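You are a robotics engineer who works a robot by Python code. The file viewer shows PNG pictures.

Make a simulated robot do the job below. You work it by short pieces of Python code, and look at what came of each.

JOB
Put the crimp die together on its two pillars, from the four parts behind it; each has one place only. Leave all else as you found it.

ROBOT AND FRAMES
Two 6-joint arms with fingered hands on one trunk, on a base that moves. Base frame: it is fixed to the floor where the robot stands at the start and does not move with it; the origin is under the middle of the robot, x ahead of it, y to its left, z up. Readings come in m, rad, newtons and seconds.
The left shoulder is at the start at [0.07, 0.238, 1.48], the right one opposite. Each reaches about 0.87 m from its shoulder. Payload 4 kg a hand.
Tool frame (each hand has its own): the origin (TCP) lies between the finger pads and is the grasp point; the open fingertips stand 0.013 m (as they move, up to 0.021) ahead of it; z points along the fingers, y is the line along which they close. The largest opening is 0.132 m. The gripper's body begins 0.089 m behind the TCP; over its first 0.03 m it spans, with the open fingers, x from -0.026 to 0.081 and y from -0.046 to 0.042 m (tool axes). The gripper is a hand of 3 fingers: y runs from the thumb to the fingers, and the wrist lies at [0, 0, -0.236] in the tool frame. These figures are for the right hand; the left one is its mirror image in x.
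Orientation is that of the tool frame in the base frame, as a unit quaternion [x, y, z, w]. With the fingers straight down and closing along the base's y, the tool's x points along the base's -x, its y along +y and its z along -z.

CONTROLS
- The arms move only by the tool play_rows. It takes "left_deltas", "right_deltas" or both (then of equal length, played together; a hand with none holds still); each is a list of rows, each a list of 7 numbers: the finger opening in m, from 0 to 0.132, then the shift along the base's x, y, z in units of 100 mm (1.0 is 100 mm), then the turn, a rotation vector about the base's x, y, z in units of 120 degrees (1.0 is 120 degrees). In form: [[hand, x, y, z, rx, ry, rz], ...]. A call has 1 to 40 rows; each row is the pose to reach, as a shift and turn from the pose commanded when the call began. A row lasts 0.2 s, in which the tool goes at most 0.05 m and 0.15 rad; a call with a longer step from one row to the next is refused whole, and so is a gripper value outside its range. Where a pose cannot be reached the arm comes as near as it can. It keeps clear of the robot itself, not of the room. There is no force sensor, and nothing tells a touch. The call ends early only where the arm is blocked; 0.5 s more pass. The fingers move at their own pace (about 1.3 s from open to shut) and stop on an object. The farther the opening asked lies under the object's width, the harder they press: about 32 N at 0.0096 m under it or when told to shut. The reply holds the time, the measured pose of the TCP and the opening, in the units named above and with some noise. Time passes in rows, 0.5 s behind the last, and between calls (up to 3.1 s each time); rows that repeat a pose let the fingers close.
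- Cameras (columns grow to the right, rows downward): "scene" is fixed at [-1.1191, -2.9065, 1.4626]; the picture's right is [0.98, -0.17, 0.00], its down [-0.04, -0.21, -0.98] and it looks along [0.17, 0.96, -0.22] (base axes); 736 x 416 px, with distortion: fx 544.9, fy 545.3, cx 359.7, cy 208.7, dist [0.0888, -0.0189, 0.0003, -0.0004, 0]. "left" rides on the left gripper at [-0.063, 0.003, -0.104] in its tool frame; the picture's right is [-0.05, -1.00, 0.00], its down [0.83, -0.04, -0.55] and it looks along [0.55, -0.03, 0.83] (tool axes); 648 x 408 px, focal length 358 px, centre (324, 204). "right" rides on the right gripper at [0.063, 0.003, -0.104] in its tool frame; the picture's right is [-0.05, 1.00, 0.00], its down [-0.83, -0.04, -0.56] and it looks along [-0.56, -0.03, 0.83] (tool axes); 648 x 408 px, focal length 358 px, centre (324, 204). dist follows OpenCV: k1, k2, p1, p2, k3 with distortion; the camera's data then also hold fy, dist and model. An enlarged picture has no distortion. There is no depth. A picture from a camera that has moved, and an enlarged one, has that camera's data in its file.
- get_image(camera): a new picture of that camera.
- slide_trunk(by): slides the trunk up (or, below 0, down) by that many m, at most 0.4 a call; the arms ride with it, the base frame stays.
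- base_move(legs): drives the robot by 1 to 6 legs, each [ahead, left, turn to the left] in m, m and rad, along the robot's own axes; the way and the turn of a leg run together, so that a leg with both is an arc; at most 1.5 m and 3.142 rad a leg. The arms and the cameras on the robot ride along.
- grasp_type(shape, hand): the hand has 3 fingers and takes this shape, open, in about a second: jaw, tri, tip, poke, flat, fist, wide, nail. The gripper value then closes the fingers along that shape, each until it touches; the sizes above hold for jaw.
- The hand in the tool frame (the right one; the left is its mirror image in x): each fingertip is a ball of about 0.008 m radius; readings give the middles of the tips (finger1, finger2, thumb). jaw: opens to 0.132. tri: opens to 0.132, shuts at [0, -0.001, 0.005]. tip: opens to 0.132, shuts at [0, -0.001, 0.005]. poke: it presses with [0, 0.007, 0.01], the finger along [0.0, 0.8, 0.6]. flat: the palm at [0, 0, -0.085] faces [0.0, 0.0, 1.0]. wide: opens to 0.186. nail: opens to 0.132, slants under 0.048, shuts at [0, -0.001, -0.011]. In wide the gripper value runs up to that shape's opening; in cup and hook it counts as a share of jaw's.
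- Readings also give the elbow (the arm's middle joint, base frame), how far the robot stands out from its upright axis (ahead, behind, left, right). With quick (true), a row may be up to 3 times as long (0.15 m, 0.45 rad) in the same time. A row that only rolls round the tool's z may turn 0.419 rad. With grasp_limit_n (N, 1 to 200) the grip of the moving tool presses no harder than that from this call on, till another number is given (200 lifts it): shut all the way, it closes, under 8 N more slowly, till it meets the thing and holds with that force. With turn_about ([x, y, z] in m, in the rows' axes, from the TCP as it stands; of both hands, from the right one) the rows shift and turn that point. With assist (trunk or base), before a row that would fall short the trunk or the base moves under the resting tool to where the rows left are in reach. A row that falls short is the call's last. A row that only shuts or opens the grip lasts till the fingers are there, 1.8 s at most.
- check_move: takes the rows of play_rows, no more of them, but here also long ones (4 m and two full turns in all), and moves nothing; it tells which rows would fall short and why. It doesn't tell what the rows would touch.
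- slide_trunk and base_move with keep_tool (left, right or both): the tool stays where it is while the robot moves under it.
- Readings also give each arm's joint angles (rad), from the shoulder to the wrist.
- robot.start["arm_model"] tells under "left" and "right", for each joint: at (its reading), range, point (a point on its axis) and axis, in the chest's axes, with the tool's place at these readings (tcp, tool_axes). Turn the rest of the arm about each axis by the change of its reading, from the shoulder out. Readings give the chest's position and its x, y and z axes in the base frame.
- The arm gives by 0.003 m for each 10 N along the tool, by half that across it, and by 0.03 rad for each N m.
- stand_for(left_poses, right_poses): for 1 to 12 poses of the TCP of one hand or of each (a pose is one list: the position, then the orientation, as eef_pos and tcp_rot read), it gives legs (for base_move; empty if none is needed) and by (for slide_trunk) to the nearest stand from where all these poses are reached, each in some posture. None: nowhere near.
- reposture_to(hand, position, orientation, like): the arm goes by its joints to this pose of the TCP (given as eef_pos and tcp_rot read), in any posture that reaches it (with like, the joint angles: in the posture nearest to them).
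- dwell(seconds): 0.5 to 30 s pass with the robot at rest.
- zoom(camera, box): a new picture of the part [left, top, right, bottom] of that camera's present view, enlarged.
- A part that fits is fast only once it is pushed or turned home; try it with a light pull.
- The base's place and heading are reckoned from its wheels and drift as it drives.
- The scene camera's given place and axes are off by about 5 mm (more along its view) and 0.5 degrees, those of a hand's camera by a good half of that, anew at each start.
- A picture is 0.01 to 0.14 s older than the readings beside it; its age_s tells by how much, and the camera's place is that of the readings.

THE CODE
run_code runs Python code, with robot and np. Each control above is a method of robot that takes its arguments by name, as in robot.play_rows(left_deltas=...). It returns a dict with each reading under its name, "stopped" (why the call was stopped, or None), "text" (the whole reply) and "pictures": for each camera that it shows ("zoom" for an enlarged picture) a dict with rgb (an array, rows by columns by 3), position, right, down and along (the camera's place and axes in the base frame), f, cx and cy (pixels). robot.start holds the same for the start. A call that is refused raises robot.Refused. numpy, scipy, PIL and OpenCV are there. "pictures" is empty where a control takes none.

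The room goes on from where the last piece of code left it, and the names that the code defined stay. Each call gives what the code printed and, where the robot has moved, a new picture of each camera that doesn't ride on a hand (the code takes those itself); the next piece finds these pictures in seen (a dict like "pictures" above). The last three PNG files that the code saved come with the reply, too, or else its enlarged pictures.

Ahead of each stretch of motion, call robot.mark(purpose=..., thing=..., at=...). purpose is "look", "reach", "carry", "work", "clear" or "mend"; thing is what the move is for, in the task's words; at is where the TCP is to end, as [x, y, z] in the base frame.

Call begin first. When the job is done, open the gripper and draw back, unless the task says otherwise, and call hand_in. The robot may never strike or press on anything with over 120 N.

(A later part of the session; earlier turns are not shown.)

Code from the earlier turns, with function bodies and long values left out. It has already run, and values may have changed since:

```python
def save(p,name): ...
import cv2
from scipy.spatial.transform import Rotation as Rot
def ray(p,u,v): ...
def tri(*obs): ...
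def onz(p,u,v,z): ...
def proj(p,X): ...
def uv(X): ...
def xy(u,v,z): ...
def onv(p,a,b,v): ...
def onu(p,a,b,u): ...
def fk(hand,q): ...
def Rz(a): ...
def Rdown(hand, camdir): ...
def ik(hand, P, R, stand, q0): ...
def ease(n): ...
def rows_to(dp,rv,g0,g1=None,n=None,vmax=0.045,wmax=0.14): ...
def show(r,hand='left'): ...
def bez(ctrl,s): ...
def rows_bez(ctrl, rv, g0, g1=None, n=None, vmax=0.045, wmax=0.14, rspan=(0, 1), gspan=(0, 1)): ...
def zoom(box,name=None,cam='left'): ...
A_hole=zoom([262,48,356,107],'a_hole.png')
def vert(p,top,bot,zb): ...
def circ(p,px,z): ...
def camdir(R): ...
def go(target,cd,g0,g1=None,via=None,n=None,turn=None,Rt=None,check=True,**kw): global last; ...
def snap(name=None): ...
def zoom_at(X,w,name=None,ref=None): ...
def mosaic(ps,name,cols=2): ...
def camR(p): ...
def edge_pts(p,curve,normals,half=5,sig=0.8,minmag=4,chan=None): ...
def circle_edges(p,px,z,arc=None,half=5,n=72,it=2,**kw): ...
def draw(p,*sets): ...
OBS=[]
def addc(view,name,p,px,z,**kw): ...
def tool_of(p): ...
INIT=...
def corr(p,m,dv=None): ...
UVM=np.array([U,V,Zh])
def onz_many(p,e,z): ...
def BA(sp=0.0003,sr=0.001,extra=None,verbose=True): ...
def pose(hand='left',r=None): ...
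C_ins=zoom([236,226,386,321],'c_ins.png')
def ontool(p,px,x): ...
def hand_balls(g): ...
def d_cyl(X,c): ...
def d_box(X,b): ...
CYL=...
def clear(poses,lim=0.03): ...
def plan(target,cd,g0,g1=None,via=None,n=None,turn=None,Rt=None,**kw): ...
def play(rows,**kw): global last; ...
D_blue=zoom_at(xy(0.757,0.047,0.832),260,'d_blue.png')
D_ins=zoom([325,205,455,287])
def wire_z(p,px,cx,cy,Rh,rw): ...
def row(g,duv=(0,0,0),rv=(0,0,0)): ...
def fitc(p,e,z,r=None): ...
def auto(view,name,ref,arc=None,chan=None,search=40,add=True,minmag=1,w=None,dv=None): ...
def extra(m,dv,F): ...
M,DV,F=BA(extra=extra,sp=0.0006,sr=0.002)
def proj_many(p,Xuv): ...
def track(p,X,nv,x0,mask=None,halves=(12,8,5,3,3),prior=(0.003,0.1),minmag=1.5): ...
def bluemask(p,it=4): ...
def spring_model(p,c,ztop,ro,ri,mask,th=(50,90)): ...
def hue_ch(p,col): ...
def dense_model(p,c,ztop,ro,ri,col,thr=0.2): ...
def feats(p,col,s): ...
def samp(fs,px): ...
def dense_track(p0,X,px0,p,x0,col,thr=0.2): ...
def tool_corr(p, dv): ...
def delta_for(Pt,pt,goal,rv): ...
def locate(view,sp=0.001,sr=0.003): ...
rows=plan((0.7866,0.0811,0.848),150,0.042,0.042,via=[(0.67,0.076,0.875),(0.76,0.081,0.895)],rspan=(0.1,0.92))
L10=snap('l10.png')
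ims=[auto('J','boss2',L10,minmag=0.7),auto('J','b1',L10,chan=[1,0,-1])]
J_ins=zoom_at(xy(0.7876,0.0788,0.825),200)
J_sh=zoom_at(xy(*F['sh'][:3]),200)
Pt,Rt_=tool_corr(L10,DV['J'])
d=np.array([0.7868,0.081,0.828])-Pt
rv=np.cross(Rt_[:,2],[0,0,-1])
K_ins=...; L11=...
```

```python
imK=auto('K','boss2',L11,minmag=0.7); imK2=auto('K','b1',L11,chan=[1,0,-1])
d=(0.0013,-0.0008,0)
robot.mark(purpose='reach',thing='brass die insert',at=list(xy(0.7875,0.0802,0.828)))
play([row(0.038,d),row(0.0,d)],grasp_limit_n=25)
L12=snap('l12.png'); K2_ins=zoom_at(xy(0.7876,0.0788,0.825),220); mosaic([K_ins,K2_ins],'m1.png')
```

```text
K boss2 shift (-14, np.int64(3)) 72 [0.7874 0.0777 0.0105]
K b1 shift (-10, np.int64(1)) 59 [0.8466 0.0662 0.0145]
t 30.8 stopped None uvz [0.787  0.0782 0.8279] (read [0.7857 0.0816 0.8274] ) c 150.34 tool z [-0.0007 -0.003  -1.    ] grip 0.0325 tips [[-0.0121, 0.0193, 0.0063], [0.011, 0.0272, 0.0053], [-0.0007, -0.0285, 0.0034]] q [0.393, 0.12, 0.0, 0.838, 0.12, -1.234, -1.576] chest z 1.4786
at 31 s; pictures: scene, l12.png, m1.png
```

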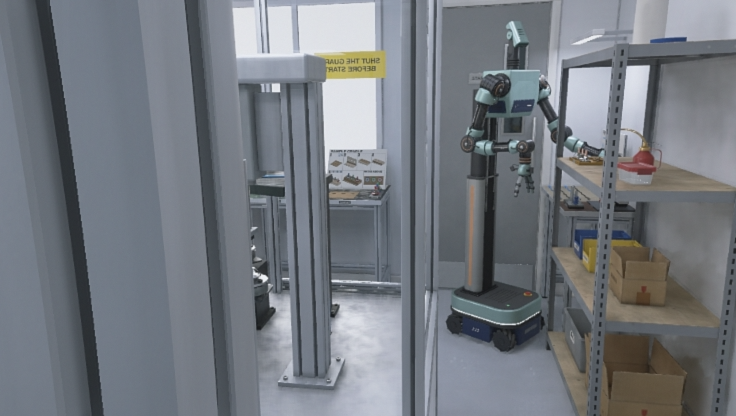

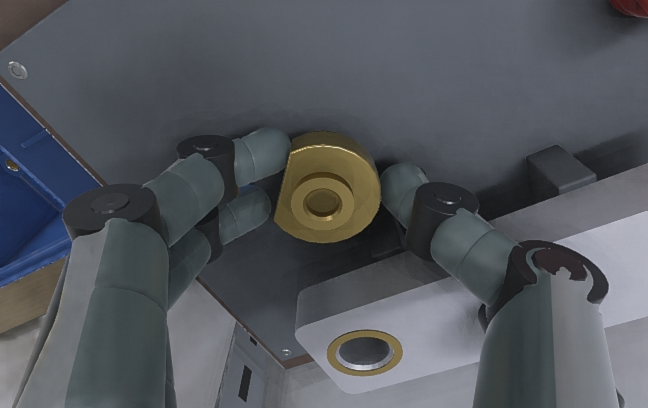

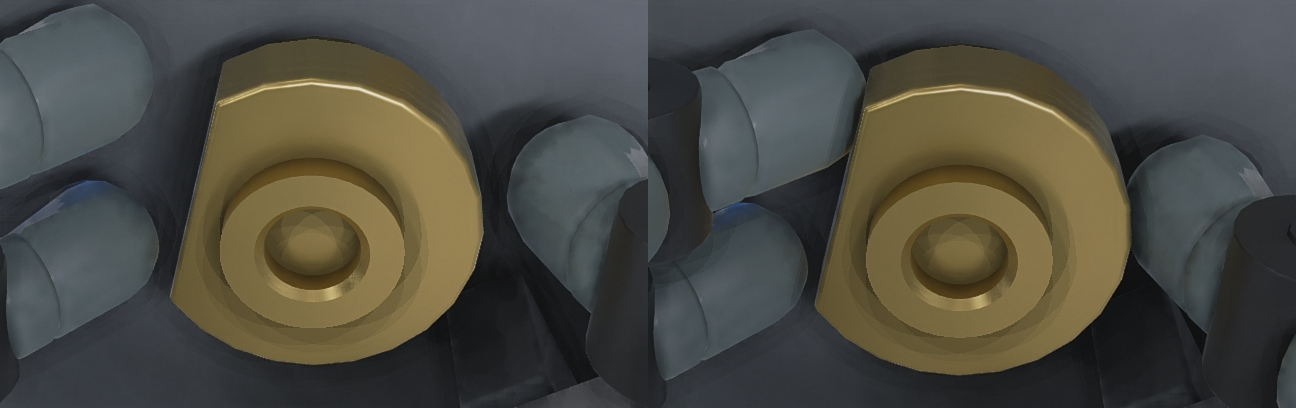

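```python
z1=zoom([235,165,343,233]); z2=zoom([235,115,343,183]); z3=zoom([335,155,443,223]); mosaic([z2,z3,z1],'m1.png')
print(z1['position'],L12['position'])
```

```text
[ 0.7235 -0.1471  0.9322] [ 0.7235 -0.1471  0.9322]
at 31 s; pictures: m1.png
```

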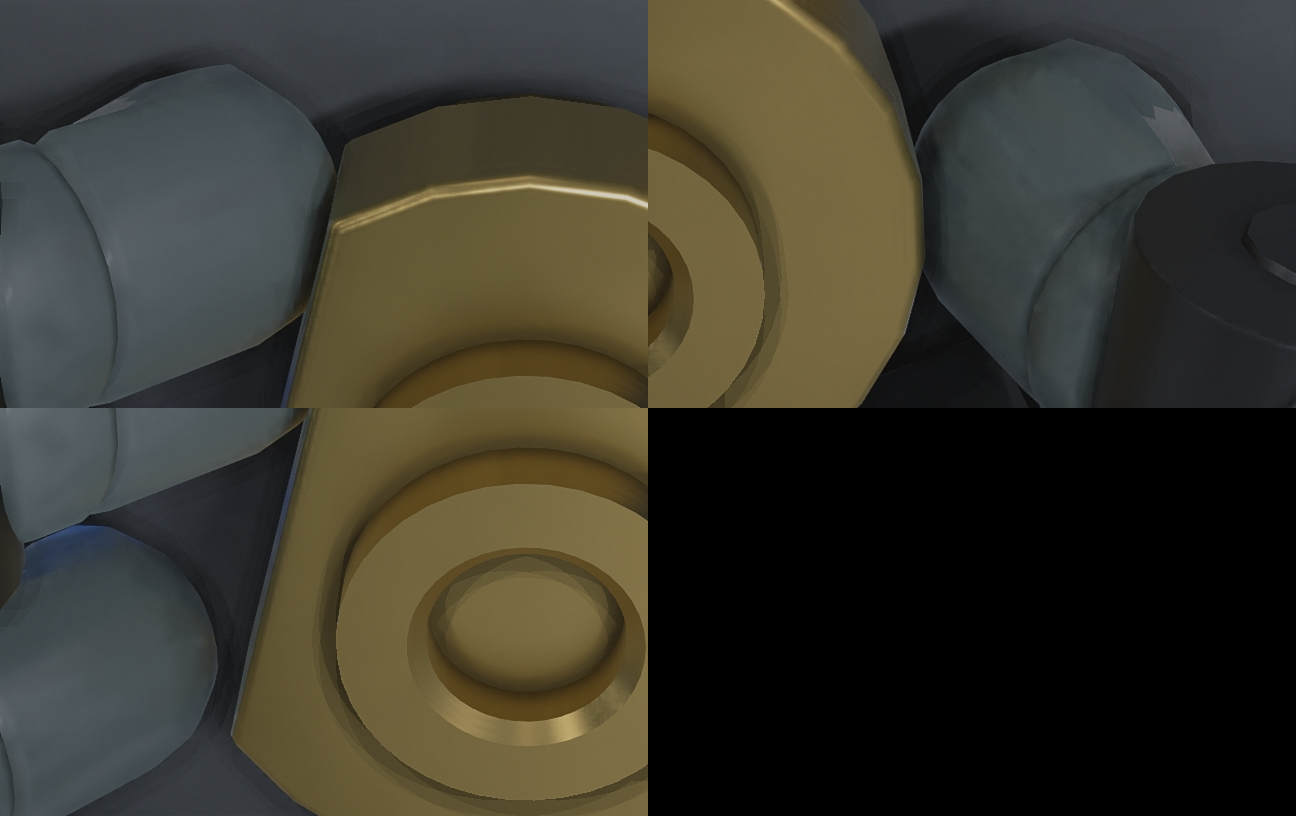

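```python
robot.mark(purpose='carry',thing='brass die insert',at=list(xy(0.786,0.080,0.843)))
play([row(0.0),row(0.0,(0,0,0.002)),row(0.0,(-0.0003,0,0.007)),row(0.0,(-0.001,0,0.015))],grasp_limit_n=40)
L13=snap('l13.png'); K3_ins=zoom([215,121,435,259]); mosaic([K2_ins,K3_ins],'m1.png')
```

```text
t 32.1 stopped None uvz [0.7864 0.0798 0.8433] (read [0.7866 0.0805 0.8439] ) c 150.38 tool z [-0.0009 -0.0041 -1.    ] grip 0.03 tips [[-0.0121, 0.0185, 0.0049], [0.0117, 0.0241, 0.0044], [0.0001, -0.0237, 0.0032]] q [0.36, 0.126, 0.0, 0.944, 0.124, -1.306, -1.566] chest z 1.4786
at 32 s; pictures: scene, l13.png, m1.png
```

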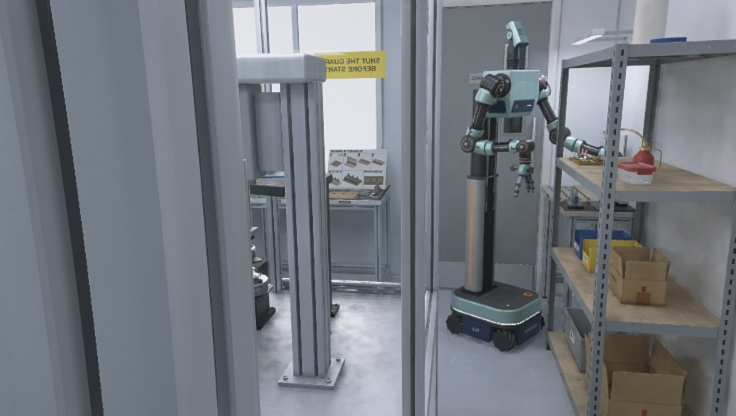

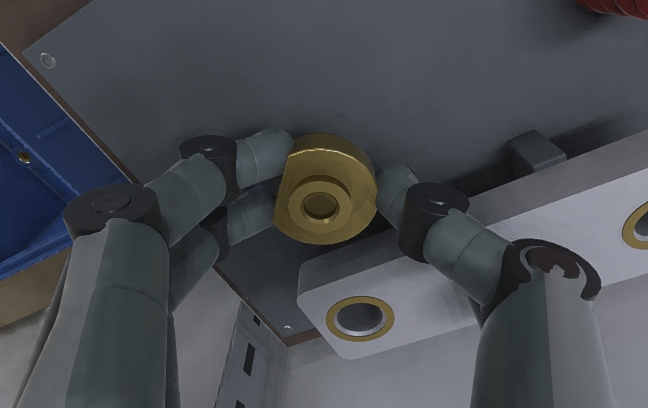

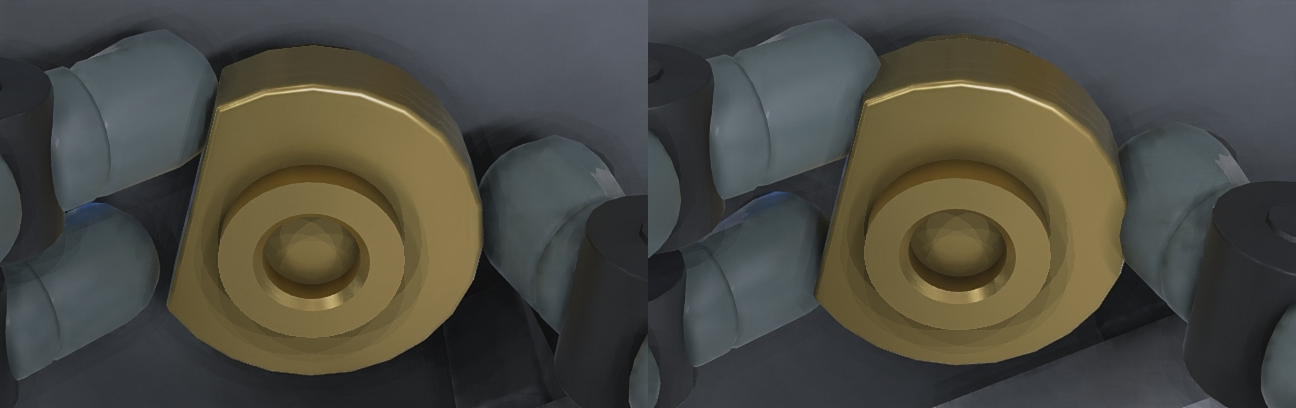

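```python
M,DV,F=BA(extra=extra,sp=0.0007,sr=0.002,verbose=False); INIT.update({k:list(v) for k,v in F.items()}); print(M*1000,{k:F[k] for k in ('boss2','pocket','t1','t2','r3','b1','b2')})
pC=corr(C_ins,M,DV['C']); cI=F['boss2']; zt=F['r3'][2]
sp_px=[(172,40),(210,18),(255,12),(300,18),(345,36),(385,68)]
e,c=circle_edges(pC,sp_px+[proj(pC,xy(cI[0]+0.015,cI[1],zt))],zt,arc=(225,325),half=10,minmag=0.7)
w=onz_many(pC,e,zt); print('spigot foot radius',np.linalg.norm(w[:,:2]-cI[:2],axis=1))
big=cv2.resize(np.clip(C_ins['rgb'][0:136,110:434].astype(float)*2.2,0,255).astype(np.uint8),None,fx=4,fy=4,interpolation=cv2.INTER_CUBIC)
big2=cv2.resize(np.clip(D_blue['rgb'][230:366,320:644].astype(float)*1.6,0,255).astype(np.uint8),None,fx=4,fy=4,interpolation=cv2.INTER_CUBIC)
mosaic([big,big2],'m1.png',1)
for z in (0.8145,0.8155,0.8165): print(z,np.linalg.norm(onz_many(pC,[(119,88),(165,61),(213,48),(268,45),(320,54),(362,71),(402,96)],z)[:,:2]-cI[:2],axis=1))
print('top rim',np.linalg.norm(onz_many(pC,[(455,275),(445,312),(114,357),(255,402),(370,375)],0.827)[:,:2]-cI[:2],axis=1))
```

```text
[-1.474  -0.1321  2.2265  6.4164 -1.6672 -0.5518] {'boss2': array([0.7873, 0.0783, 0.8299, 0.0105]), 'pocket': array([0.6051, 0.1204, 0.8185, 0.0163]), 't1': array([0.6059, 0.0643, 0.895 , 0.005 ]), 't2': array([0.6048, 0.1766, 0.9009, 0.0075]), 'r3': array([0.8856, 0.0048, 0.8032]), 'b1': array([0.8466, 0.0667, 0.846 , 0.0146]), 'b2': array([0.8453, 0.179 , 0.8461, 0.0122])}
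spigot foot radius [0.0153 0.0154 0.0153 0.0152 0.0151 0.0151 0.015  0.0149 0.0151 0.0151
 0.0151 0.0152 0.0152 0.0153 0.0154 0.0154]
0.8145 [0.0199 0.0199 0.0198 0.0199 0.0198 0.0197 0.0198]
0.8155 [0.0203 0.0205 0.0206 0.0207 0.0206 0.0204 0.0204]
0.8165 [0.0208 0.0212 0.0214 0.0215 0.0214 0.0211 0.021 ]
top rim [0.0199 0.0195 0.0185 0.018  0.0179]
at 32 s; pictures: m1.png
```

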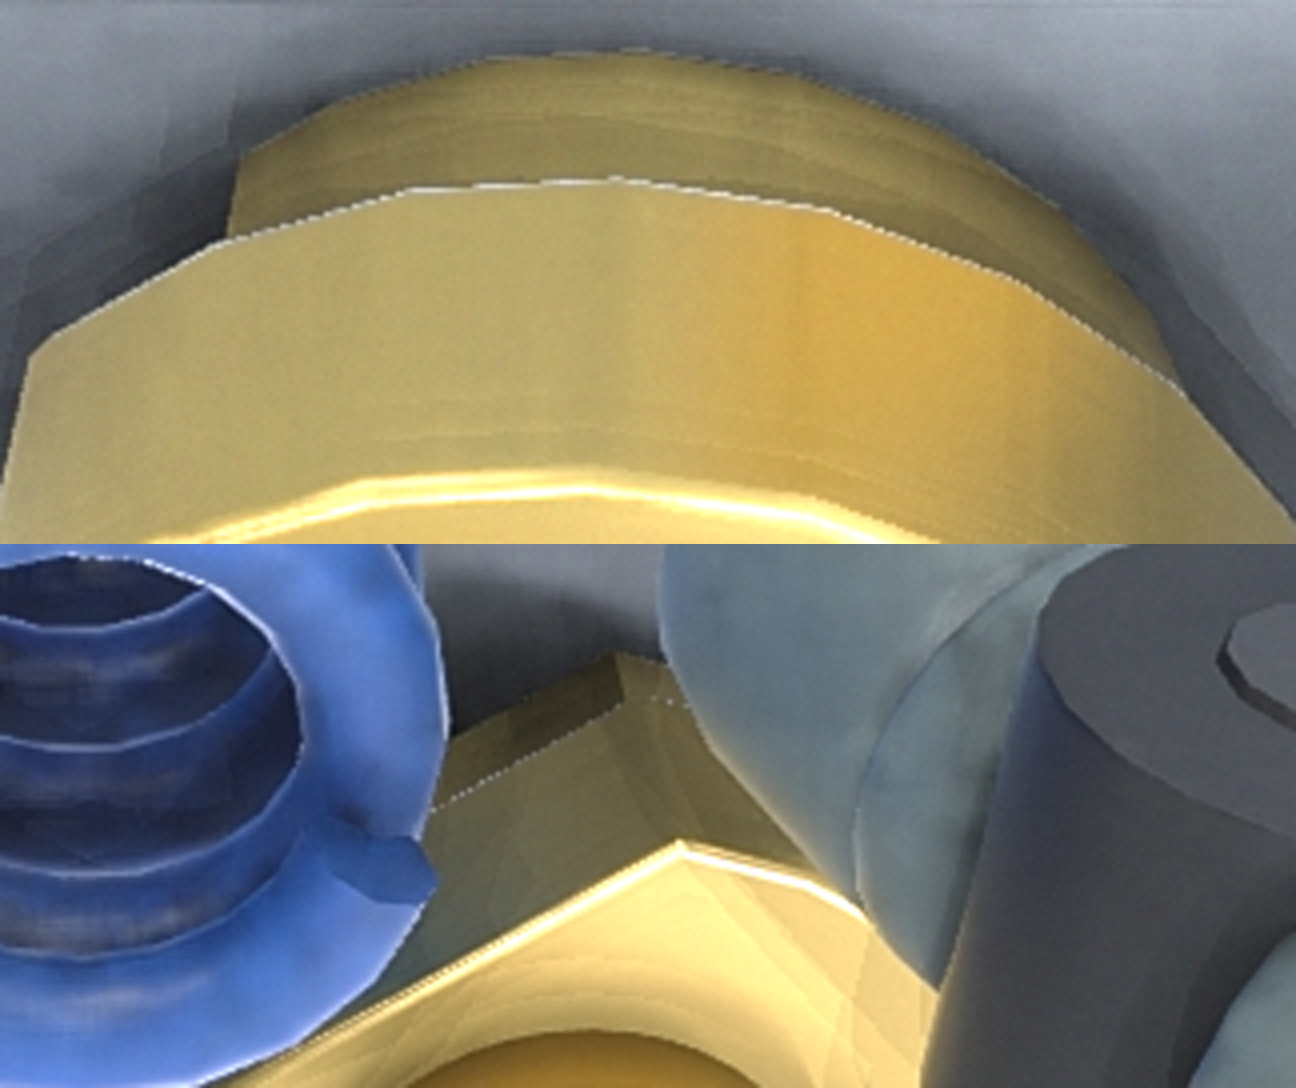

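```python
extra0=extra
def extra(m,dv,F): return np.r_[extra0(m,dv,F),(m[2]-0.0008)/0.0003]
M,DV,F=BA(extra=extra,sp=0.0007,sr=0.002,verbose=False); INIT.update({k:list(v) for k,v in F.items()}); print(M*1000,{k:F[k] for k in ('boss2','pocket','t1','t2','r3','b1','b2')})
cI=F['boss2'][:3].copy(); pK=corr(K_ins,M,DV['K'])
def poly_edges(p,px,step=5,half=4,minmag=0.8):
    px=np.array(px,float); cur=[];nv=[]
    for a,b in zip(px[:-1],px[1:]):
        n=max(1,int(np.linalg.norm(b-a)/step)); t=(b-a)/np.linalg.norm(b-a)
        for i in range(n): cur.append(a+(b-a)*(i+0.5)/n); nv.append([t[1],-t[0]])
    out=[(edge_pts(p,[c],[np.array(n_)],half=half,minmag=minmag),n_) for c,n_ in zip(cur,nv)]
    return np.array([e[0] for e,n_ in out if len(e)]),np.array([n_ for e,n_ in out if len(e)])
Xi=[];ni=[];pxi=[]
def addm(e,nv,dz): Xi.append(onz_many(pK,e,cI[2]+dz)-cI); ni.append(nv); pxi.append(e)
def radial(e):
    el=cv2.fitEllipse(e.astype(np.float32)); c=np.array(el[0]); d=(e-c)/np.array([np.ptp(e[:,0]),np.ptp(e[:,1])])**2; return d/np.linalg.norm(d,axis=1)[:,None]
e,c=circle_edges(pK,[(220,250),(404,250),(312,176),(312,327)],cI[2],minmag=0.7,half=3); addm(e,radial(e),0); print(c)
e,c=circle_edges(pK,[(254,254),(370,254),(312,206),(312,301)],cI[2],minmag=0.7,half=3); addm(e,radial(e),0); print(c)
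addm(*poly_edges(pK,[(226,61),(262,45),(314,38),(368,47),(415,71),(452,113)]),-0.0154)
addm(*poly_edges(pK,[(173,301),(205,331),(255,356),(315,364),(380,354),(432,324),(468,282),(483,235)]),-0.0045)
ef,nf=poly_edges(pK,[(212,115),(172,290)]); addm(ef,nf,-0.0045)
Xi=np.vstack(Xi);ni=np.vstack(ni);pxi=np.vstack(pxi)
def line_dir(p,e,z):
    w=onz_many(p,e,z)[:,:2]; vx,vy,x_,y_=cv2.fitLine(w.astype(np.float32),cv2.DIST_HUBER,1e-4,1e-6,1e-6).ravel(); return np.degrees(np.arctan2(vy,vx)),np.array([x_,y_])
print('flat K',line_dir(pK,ef,cI[2]-0.0045))
pc=corr(D_ins,M,DV['D']); e,_=poly_edges(pc,[(330,51),(200,122)]); print('flat D',line_dir(pc,e,cI[2]-0.0045))
pc=corr(J_ins,M,DV['J']); e,_=poly_edges(pc,[(221,110),(179,295)]); print('flat J',line_dir(pc,e,cI[2]-0.0045))
pc=corr(A_hole,M,DV['A']); e,_=poly_edges(pc,[(230,88),(428,99)]); print('pocket flat',line_dir(pc,e,F['pocket'][2]),'pillars',np.degrees(np.arctan2(*(F['t2']-F['t1'])[[1,0]])))
imM=auto('M','b1',L13,chan=[1,0,-1]); auto('M','b2',L13,chan=[1,0,-1],arc=(110,250),w=108); locate('M')
pM=corr(K3_ins,M,DV['M']); ct=circ(pM,[(216,244),(402,244),(309,177),(309,330)],cI[2]+0.015)
xi,pp=track(pM,Xi,ni,np.r_[ct[:2],cI[2]+0.015,0,0,0],halves=(8,5,3,3),minmag=0.7); print(xi[:3],np.degrees(xi[3:]))
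mosaic([draw(K_ins,pxi),draw(K3_ins,pp)],'m1.png')
```

```text
[-1.4705 -0.1373  0.8207  6.426  -1.6934 -0.5142] {'boss2': array([0.7873, 0.0783, 0.8313, 0.0105]), 'pocket': array([0.6051, 0.1204, 0.8199, 0.0163]), 't1': array([0.6059, 0.0643, 0.8964, 0.005 ]), 't2': array([0.6048, 0.1766, 0.9023, 0.0075]), 'r3': array([0.8856, 0.0048, 0.8046]), 'b1': array([0.8466, 0.0667, 0.8474, 0.0146]), 'b2': array([0.8453, 0.179 , 0.8475, 0.0122])}
[0.7873 0.0783 0.0105]
[0.7873 0.0783 0.0066]
flat K (np.float32(-41.744442), array([0.7765, 0.0684], dtype=float32))
flat D (np.float32(-41.598976), array([0.7745, 0.0709], dtype=float32))
flat J (np.float32(-42.11355), array([0.7772, 0.0678], dtype=float32))
pocket flat (np.float32(-89.42374), array([0.5942, 0.1213], dtype=float32)) pillars 90.55302619278089
M b1 shift (-2, np.int64(-3)) 63 [0.8461 0.0667 0.0145]
M b2 shift (-3, np.int64(-6)) 27 [0.8447 0.1789 0.0122]
M view correction [ 0.3361  0.1939 -0.0873 -0.9723 -1.473  -1.5238] cost 5.3
matched 302 of 302 median px 0.07382768335157
[0.7877 0.0779 0.8483] [ 1.3004  0.9111 -0.5481]
at 32 s; pictures: m1.png
```

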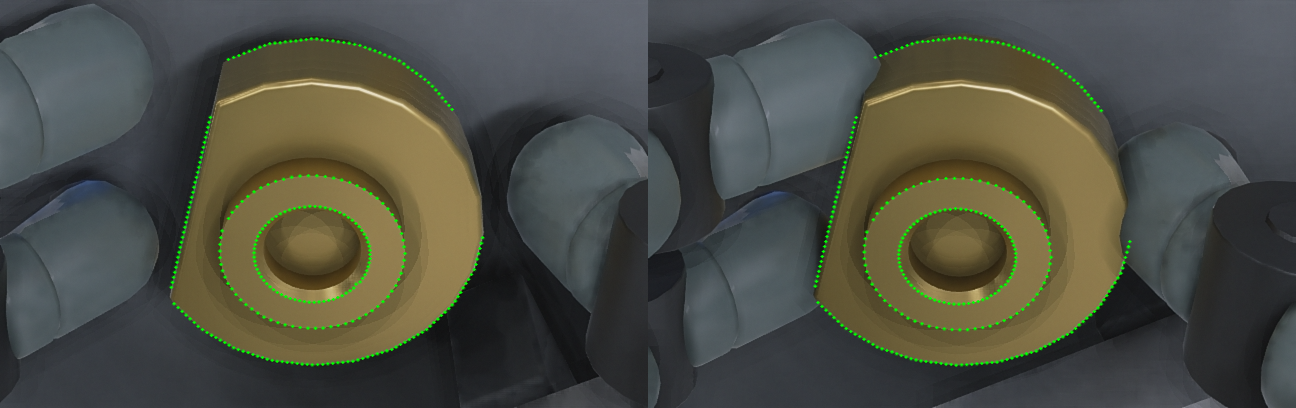

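```python
def goal_tool(Pt,Rt_,x,pos,yaw):
    Ro=Rot.from_rotvec(x[3:]).as_matrix(); Rd=Rz(np.radians(yaw))@Ro.T
    return np.array(pos)+Rd@(Pt-x[:3]),Rd
def plan_rel(d,Rd,g0,g1=None,via=(),n=None,**kw):
    P,R=pose(); T=uv(P)+d; Rb=UVM.T@Rd@UVM
    return plan(T,None,g0,g1,via=list(via),n=n,Rt=Rb@R,**kw)
Pt,Rt_=tool_corr(L13,DV['M']); YAW_I=-47.62
Pg,Rd=goal_tool(Pt,Rt_,xi,[F['pocket'][0],F['pocket'][1],0.859],YAW_I); print(Pt,Pg)
del CYL['insert']
rows=plan_rel(Pg-Pt,Rd,0.0,via=[(0.775,0.083,0.885),(0.70,0.118,0.875),(0.64,0.12,0.872)],rspan=(0.05,0.8))
P,R=pose(); print(clear([(xy(*(Pg-[0,0,0.024])),UVM.T@Rd@UVM@R,0.045)]))
```

```text
[0.7867 0.08   0.8433] [0.6059 0.1225 0.854 ]
12 rows, clearance mm {'shank': 13.2, 'thin': 15.4, 'thick': 27.6, 'blue': 18.2, 'plate': 18.0, 'bar1': 24.1, 'tray': 26.2, 'die': 18.8} | every row is in reach
{'thick': 14.7, 'blue': 26.5, 'die': -5.5}
at 32 s; pictures: scene
```

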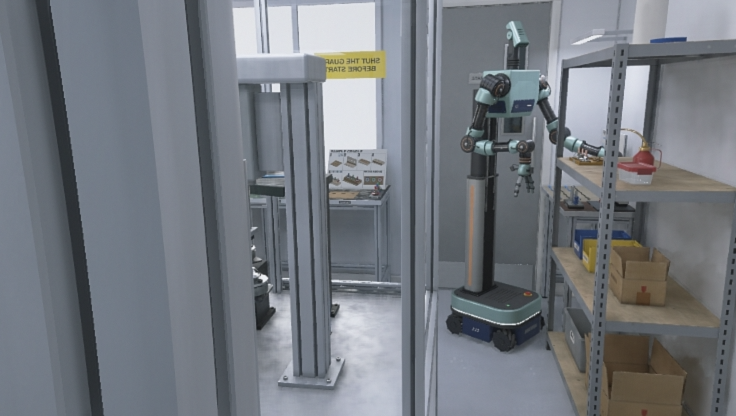

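```python
robot.mark(purpose='carry',thing='brass die insert',at=list(xy(*Pg)))
play(rows)
L14=snap('l14.png'); N_ins=zoom([215,121,435,259]); N_up=zoom([215,40,435,178]); mosaic([N_up,N_ins],'m1.png',1)
```

```text
t 34.9 stopped None uvz [0.6051 0.1236 0.8539] (read [0.6068 0.1237 0.8551] ) c 103.07 tool z [-0.0046 -0.0255 -0.9997] grip 0.0296 tips [[-0.0121, 0.0185, 0.0049], [0.0119, 0.023, 0.0048], [0.0001, -0.0237, 0.0032]] q [-0.244, 0.016, 0.0, 1.688, 0.037, -1.431, -2.316] chest z 1.4788
at 35 s; pictures: scene, l14.png, m1.png
```

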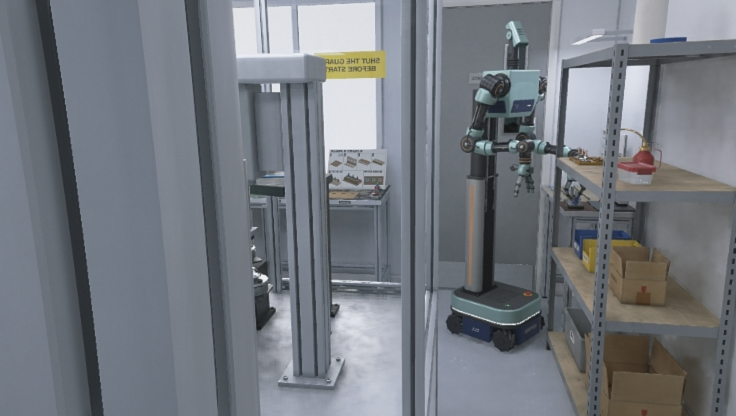

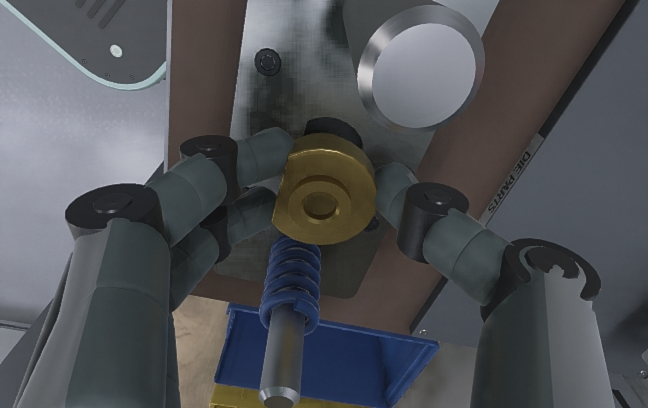

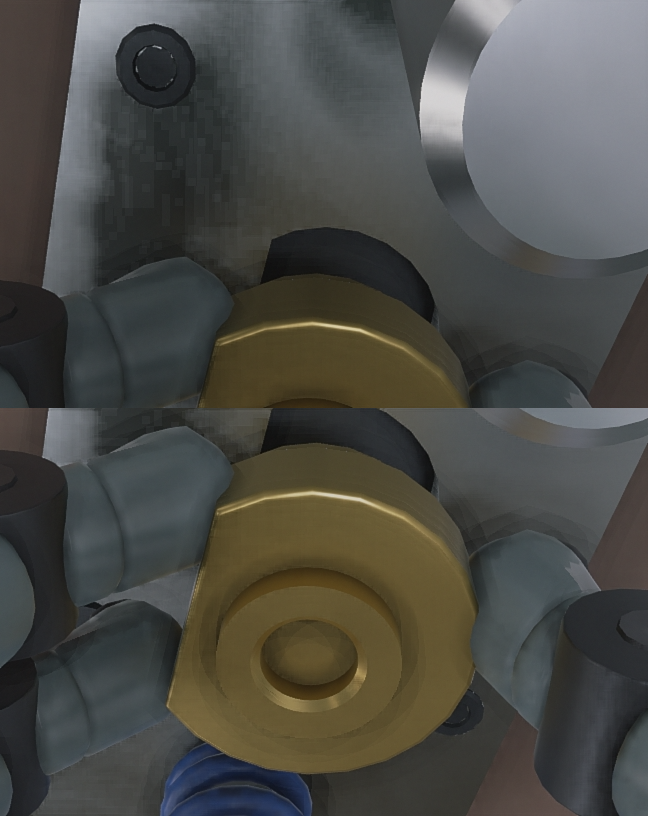

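```python
ims=[auto('N','t2',L14,w=220,search=50),auto('N','s_nh',L14,minmag=0.5),auto('N','t1',L14,arc=(170,10),minmag=0.7),auto('N','s_fl',L14,arc=(335,110),minmag=0.4,search=15)]
N_po=zoom([280,100,388,168]); pc=corr(N_po,M)
e,_=poly_edges(N_po,[proj(N_po,onz(N_up,*q,0.82)) for q in [(276,237),(300,229),(335,227),(368,235),(398,252),(422,278),(432,300)]],step=6,half=6)
OBS.append(('N','pocket',N_po,e)); ims.append(draw(N_po,e))
locate('N',sp=0.0015,sr=0.004)
for v,n,p,e in OBS:
    if v=='N':
        c=F[n]; w=onz_many(corr(p,M,DV['N']),e,c[2]); r_=np.linalg.norm(w[:,:2]-c[:2],axis=1)-c[3]; print(n,'mean/rms mm',round(r_.mean()*1000,3),round(r_.std()*1000,3))
pN=corr(N_ins,M,DV['N']); ct=circ(pN,[(216,246),(401,246),(309,177),(309,330)],0.859)
xi,pp=track(pN,Xi,ni@np.eye(2),np.r_[ct[:2],0.859,0,0,np.radians(YAW_I)],halves=(8,5,3,3),minmag=0.5)
Ro=Rot.from_rotvec(xi[3:]).as_matrix(); print('boss',xi[:3],'err rot deg',np.degrees(Rot.from_matrix(Ro@Rz(np.radians(-YAW_I))).as_rotvec()),'spigot foot',xi[:3]+Ro@[0,0,-0.0267],'pocket',F['pocket'])
ims.append(draw(N_ins,pp)); mosaic(ims,'m1.png')
```

```text
N t2 shift (18, np.int64(-23)) 72 [0.6051 0.1778 0.0074]
N s_nh shift (16, np.int64(-25)) 71 [0.5754 0.1519 0.0049]
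N t1 shift (16, np.int64(-31)) 44 [0.606  0.0679 0.0049]
N s_fl shift (-15, np.int64(-15)) 20 [0.6346 0.0916 0.0042]
N view correction [-1.4598 -0.599   0.9297 -3.7322 -5.2232  4.7389] cost 666.2
t2 mean/rms mm 0.085 0.043
s_nh mean/rms mm 0.036 0.297
t1 mean/rms mm -0.064 0.219
s_fl mean/rms mm -0.413 0.682
pocket mean/rms mm 0.176 0.268
matched 302 of 302 median px 0.24966348111986833
boss [0.604  0.1203 0.8599] err rot deg [-0.2297 -0.8391 -1.0718] spigot foot [0.6044 0.1202 0.8332] pocket [0.6051 0.1204 0.8199 0.0163]
at 35 s; pictures: m1.png
```

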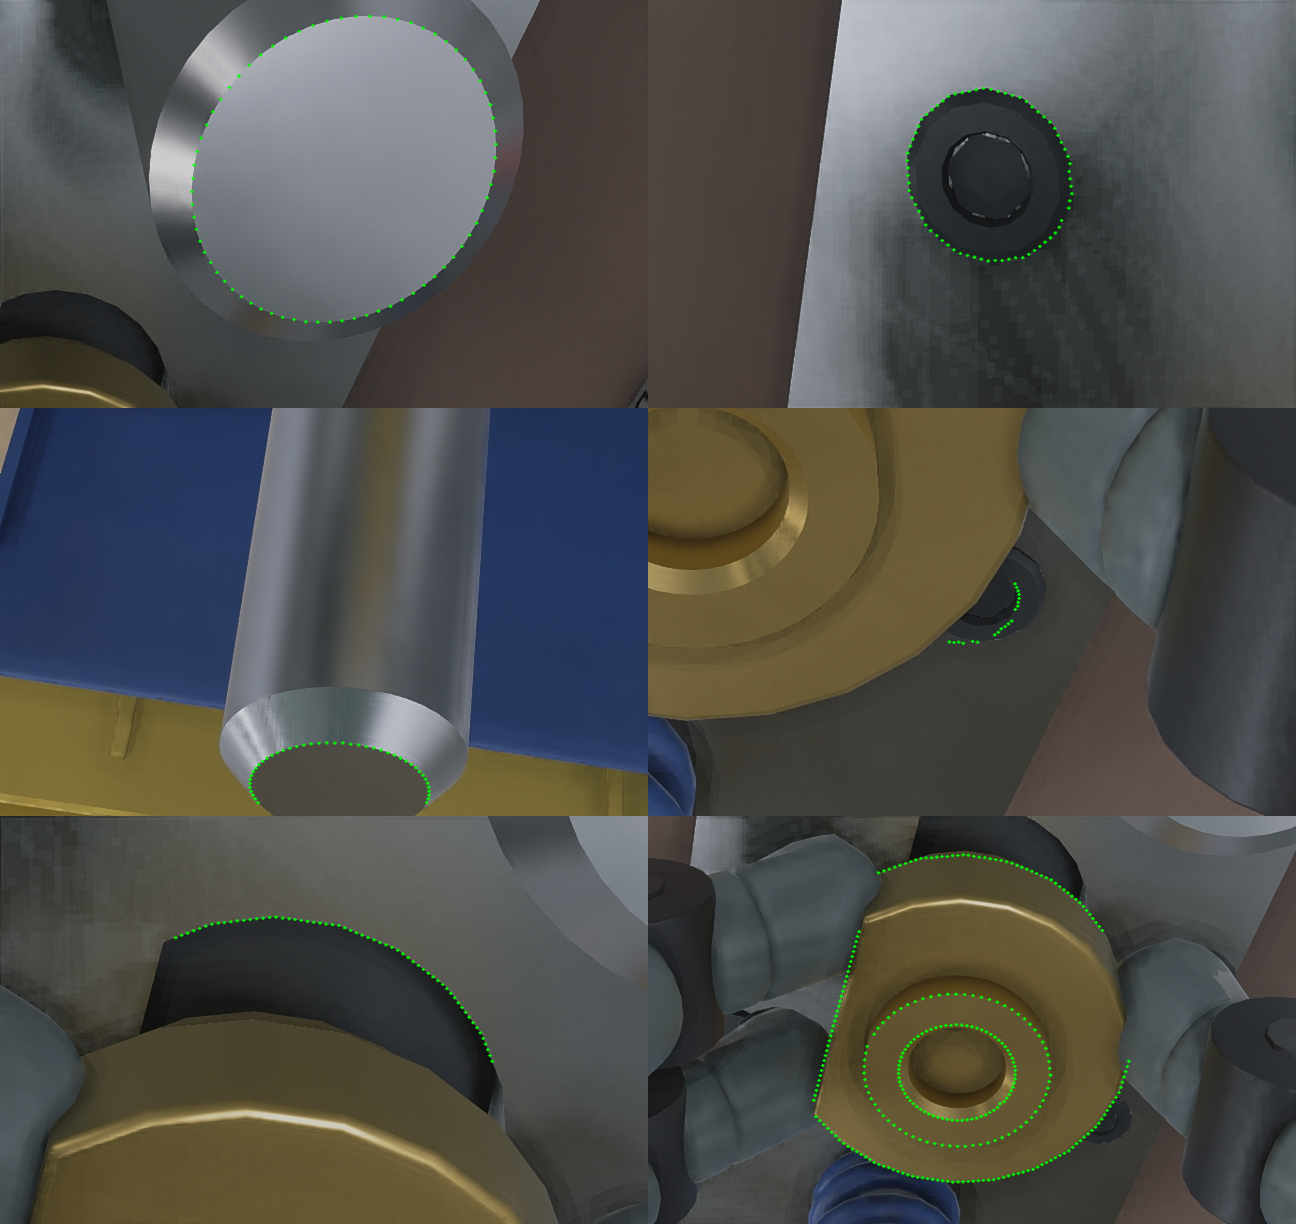

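```python
OBS=[o for o in OBS if not(o[0]=='N' and o[1]=='s_fl')]
M,DV,F=BA(extra=extra,sp=0.0007,sr=0.002,verbose=False); INIT.update({k:list(v) for k,v in F.items()}); print(M*1000,{k:F[k] for k in ('boss2','pocket','t1','t2','r3','b1','b2')}); print({k:np.round(v*1000,1) for k,v in DV.items()})
for v,n,p,e in OBS:
    if v=='N':
        c=F[n]; w=onz_many(corr(p,M,DV['N']),e,c[2]); r_=np.linalg.norm(w[:,:2]-c[:2],axis=1)-c[3]; print(n,'mean/rms mm',round(r_.mean()*1000,3),round(r_.std()*1000,3))
# rebuild the insert model in the new frame
cI=F['boss2'][:3].copy(); pK=corr(K_ins,M,DV['K']); Xi=np.array([onz_many(pK,q,cI[2]+z)[0]-cI for q,z in zip(pxi,Xi[:,2])])
fl=line_dir(pK,ef,cI[2]-0.0045)[0]; pf=np.degrees(np.arctan2(*(F['t2']-F['t1'])[[1,0]]))-180; YAW_I=pf-fl; print('yaw',fl,pf,YAW_I)
pN=corr(N_ins,M,DV['N']); ct=circ(pN,[(216,246),(401,246),(309,177),(309,330)],0.859)
N_mask=np.ones((408,648),bool); N_mask[:50,285:345]=False
xi,pp=track(pN,Xi,ni,np.r_[ct[:2],0.859,0,0,np.radians(YAW_I)],halves=(8,5,3,3),minmag=0.5,mask=N_mask,prior=(0.01,0.3))
Ro=Rot.from_rotvec(xi[3:]).as_matrix(); print('boss',xi[:3],'err rot deg',np.degrees(Rot.from_matrix(Ro@Rz(np.radians(-YAW_I))).as_rotvec()),'spigot foot',xi[:3]+Ro@[0,0,-0.0267],'pocket',F['pocket'])
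pc=corr(N_po,M,DV['N']); e,_=poly_edges(N_po,[(163,131),(142,212)]); print('pocket flat here',line_dir(pc,e,F['pocket'][2]))
print(tool_corr(L14,DV['N']))
```

```text
[-0.9709 -0.436   0.8294  5.7773 -2.5916  0.9121] {'boss2': array([0.7877, 0.0783, 0.8314, 0.0105]), 'pocket': array([0.6058, 0.1208, 0.8196, 0.0163]), 't1': array([0.6065, 0.0646, 0.896 , 0.005 ]), 't2': array([0.6055, 0.1768, 0.9021, 0.0075]), 'r3': array([0.8859, 0.0046, 0.8047]), 'b1': array([0.8471, 0.0666, 0.8475, 0.0146]), 'b2': array([0.846 , 0.1789, 0.8476, 0.0122])}
{'A': array([ 0.7,  1. ,  0.1, -0.7, -3.5, -1.1]), 'B': array([ 0. ,  0.2, -0.1, -0. ,  1.5, -0.5]), 'C': array([-0.2, -0.5,  0.2, -0.1, -1. , -0.5]), 'D': array([-0.7, -0.1, -0.1, -0.5,  6.1,  1.1]), 'G': array([-0.5, -0.9, -0.5,  0.8, -2.1, -1.2]), 'H': array([ 0.5, -0.7,  0.4, -0.1,  0.9,  0.9]), 'J': array([ 0.1,  0.4, -0.6,  1.3,  1.7,  0.5]), 'K': array([ 0.3,  0.6, -0. ,  1. , -0.3,  0.4]), 'M': array([ 0.3,  0.1,  0. ,  0.1, -0.9, -1.1]), 'N': array([-0.3, -0.2,  0.4, -2. ,  1.4,  1. ])}
t2 mean/rms mm 0.001 0.009
s_nh mean/rms mm 0.012 0.042
t1 mean/rms mm 0.001 0.011
pocket mean/rms mm 0.001 0.039
yaw -41.83295 -89.50491780505537 -47.671967213014355
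matched 291 of 302 median px 0.24947141871062206
boss [0.6044 0.1205 0.8594] err rot deg [-0.2817 -0.459  -1.2156] spigot foot [0.6046 0.1203 0.8327] pocket [0.6058 0.1208 0.8196 0.0163]
pocket flat here (np.float32(-89.36493), array([0.5948, 0.1289], dtype=float32))
(array([0.6049, 0.1231, 0.8544]), array([[ 0.227 , -0.9739, -0.0052],
       [-0.9736, -0.2268, -0.0278],
       [ 0.0259,  0.0114, -0.9996]]))
at 35 s; pictures: none, as the robot has not moved
```

```python
Pt,Rt_=tool_corr(L14,DV['N'])
Pg,Rd=goal_tool(Pt,Rt_,xi,[F['pocket'][0],F['pocket'][1],F['pocket'][2]+0.0267+0.0018],YAW_I); d=Pg-Pt; rv=Rot.from_matrix(Rd).as_rotvec(); print(d,rv)
robot.mark(purpose='carry',thing='brass die insert',at=list(xy(*Pg)))
play([row(0,(d[0],d[1],d[2]*0.4),rv),row(0,(d[0],d[1],d[2]*0.85),rv),row(0,d,rv)])
L15=snap('l15.png'); O_ins=zoom([215,121,435,259])
ims=[auto('O','t2',L15,w=260,search=50),auto('O','s_nh',L15,minmag=0.5)]
O_po=zoom([280,100,388,168]); O_b=zoom([220,260,380,408]); mosaic(ims+[O_po,O_b],'m1.png')
```

```text
[ 0.0013  0.0003 -0.0113] [0.0049 0.008  0.0212]
t 35.9 stopped None uvz [0.6065 0.1235 0.8429] (read [0.6067 0.1232 0.8427] ) c 104.36 tool z [-0.0133 -0.0264 -0.9996] grip 0.0296 tips [[-0.0121, 0.0185, 0.0049], [0.0119, 0.023, 0.0048], [0.0001, -0.0237, 0.0032]] q [-0.229, 0.023, 0.0, 1.637, 0.051, -1.405, -2.295] chest z 1.4788
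O t2 shift (10, np.int64(-5)) 72 [0.6059 0.1772 0.0074]
O s_nh shift (16, np.int64(-7)) 72 [0.5762 0.1512 0.0049]
at 36 s; pictures: scene, l15.png, m1.png
```

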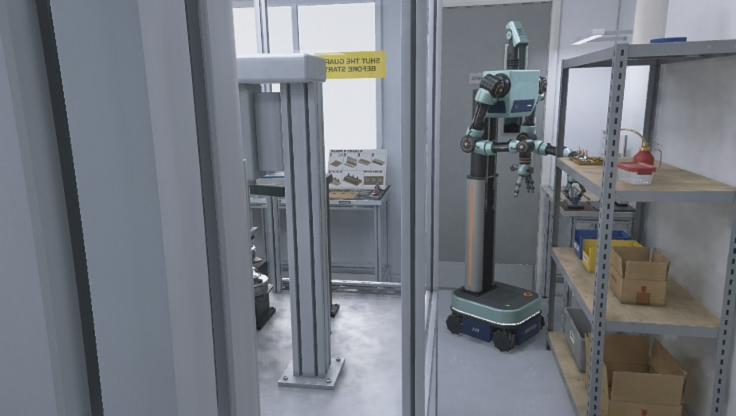

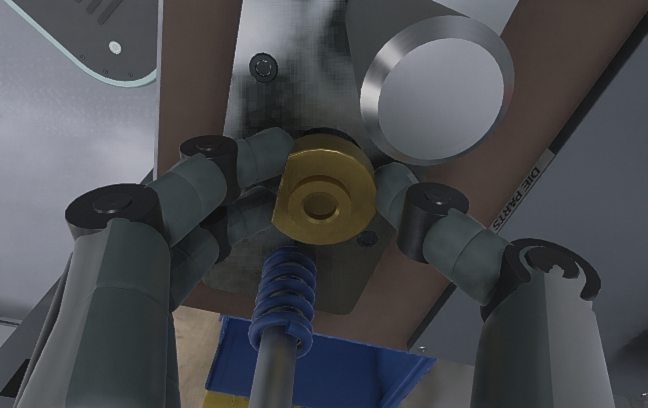

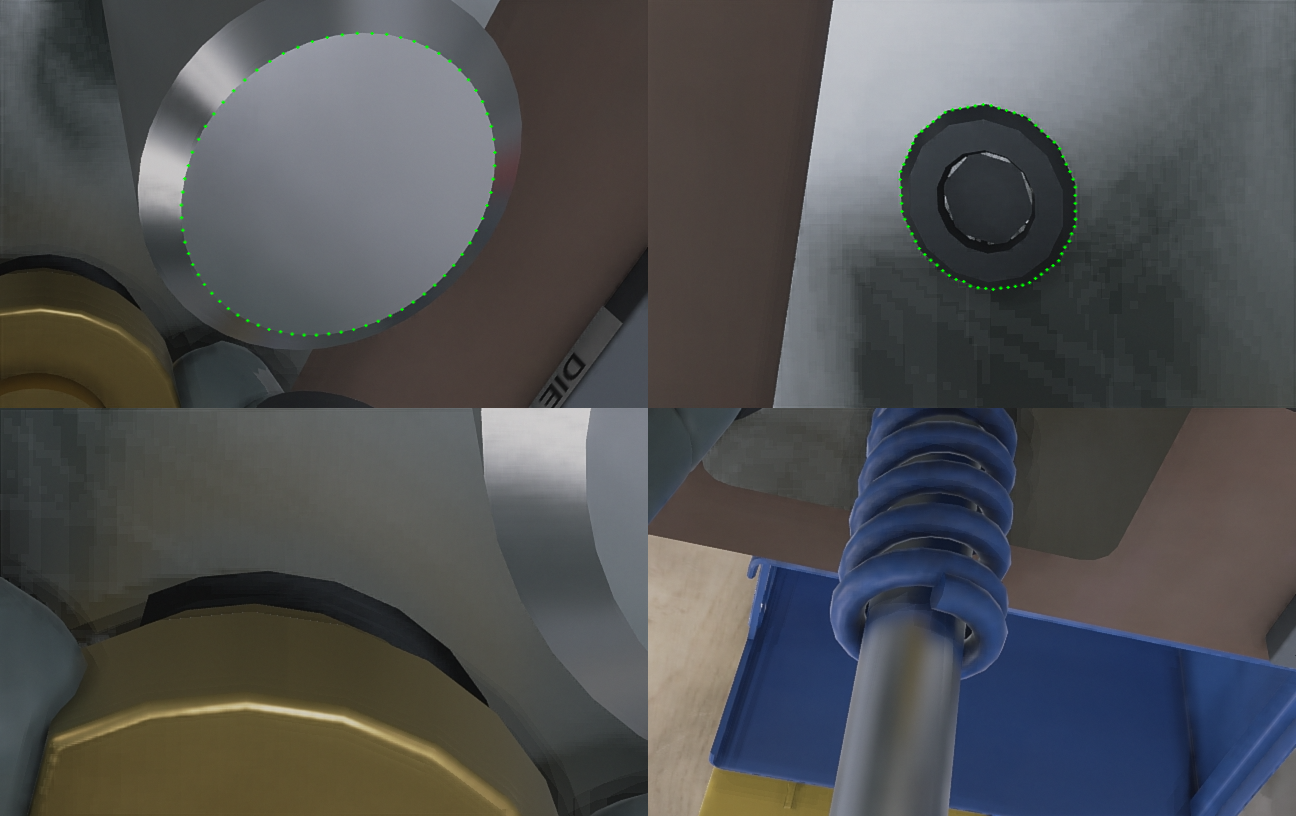

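```python
im=auto('O','s_fl',L15,minmag=0.4,search=25)
e,_=poly_edges(O_po,[(152,186),(200,170),(268,164),(335,174),(400,201),(448,240),(482,288)],step=6,half=5,minmag=0.5)
OBS.append(('O','pocket',O_po,e)); locate('O',sp=0.001,sr=0.003)
for v,n,p,e in OBS:
    if v=='O':
        c=F[n]; w=onz_many(corr(p,M,DV['O']),e,c[2]); r_=np.linalg.norm(w[:,:2]-c[:2],axis=1)-c[3]; print(n,'mean/rms mm',round(r_.mean()*1000,3),round(r_.std()*1000,3))
pO=corr(O_ins,M,DV['O']); ct=circ(pO,[(216,246),(401,246),(309,177),(309,330)],0.848)
xi,pp=track(pO,Xi,ni,np.r_[ct[:2],0.848,0,0,np.radians(YAW_I)],halves=(8,5,3,3),minmag=0.5,mask=N_mask,prior=(0.01,0.3))
Ro=Rot.from_rotvec(xi[3:]).as_matrix(); print('boss',xi[:3],'err rot deg',np.degrees(Rot.from_matrix(Ro@Rz(np.radians(-YAW_I))).as_rotvec()),'spigot foot',xi[:3]+Ro@[0,0,-0.0267],'pocket',F['pocket'])
pc=corr(O_po,M,DV['O']); w=onz_many(pc,[(215,203),(250,196),(290,198),(325,204)],xi[2]-0.0267); print('spigot sliver radius',np.linalg.norm(w[:,:2]-(xi[:3]+Ro@[0,0,-0.0267])[:2],axis=1))
mosaic([im,draw(O_po,OBS[-1][3]),draw(O_ins,pp)],'m1.png')
```

```text
O s_fl shift (11, np.int64(-10)) 53 [0.6365 0.092  0.0049]
O view correction [-0.5124  0.0659  0.5164 -2.066   1.9894 -0.972 ] cost 12.3
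t2 mean/rms mm 0.006 0.008
s_nh mean/rms mm 0.018 0.046
s_fl mean/rms mm 0.046 0.068
pocket mean/rms mm -0.044 0.041
matched 290 of 302 median px 0.22497167177499888
boss [0.6053 0.1205 0.8486] err rot deg [-0.2766  0.1057  1.1844] spigot foot [0.6053 0.1203 0.8219] pocket [0.6058 0.1208 0.8196 0.0163]
spigot sliver radius [0.0151 0.0154 0.0155 0.0156]
at 36 s; pictures: m1.png
```

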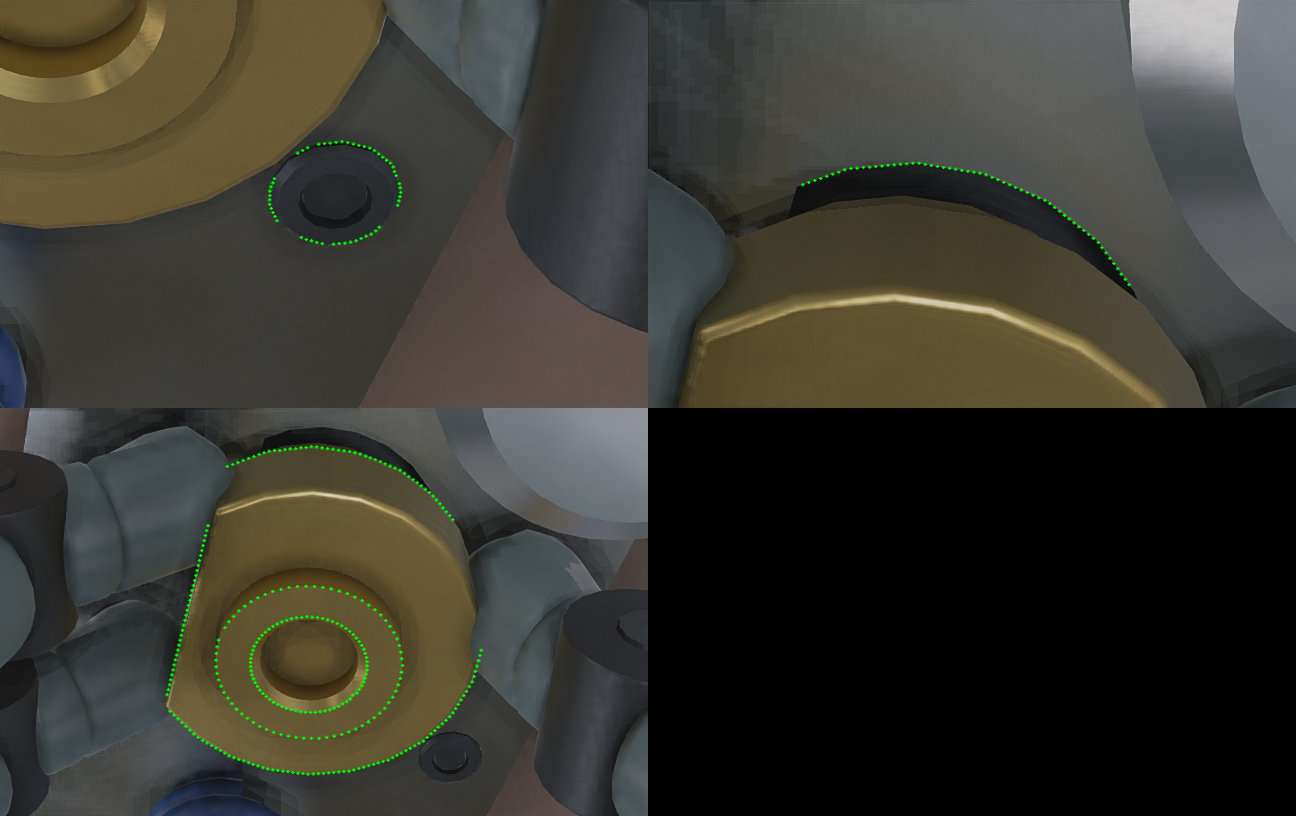

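```python
O_f1=zoom([232,135,340,203]); O_f2=zoom([225,180,333,248])
def boost(im,k=2.0): return np.clip(im.astype(float)*k,0,255).astype(np.uint8)
Ro=Rot.from_rotvec(xi[3:]).as_matrix(); W=Xi@Ro.T+xi[:3]
a=[cv2.resize(boost(p['rgb']),None,fx=1,fy=1) for p in (O_f1,O_f2)]
b=[boost(draw(p,proj_many(corr(p,M,DV['O']),W))) for p in (O_f1,O_f2)]
mosaic([a[0],b[0],a[1],b[1]],'m1.png')
mosaic([cv2.resize(boost(p['rgb'][70:330,130:290],1.5),None,fx=3,fy=3,interpolation=cv2.INTER_CUBIC) for p in (K_ins,K3_ins,O_ins)],'m2.png',3)
```

```text
at 36 s; pictures: m1.png, m2.png
```

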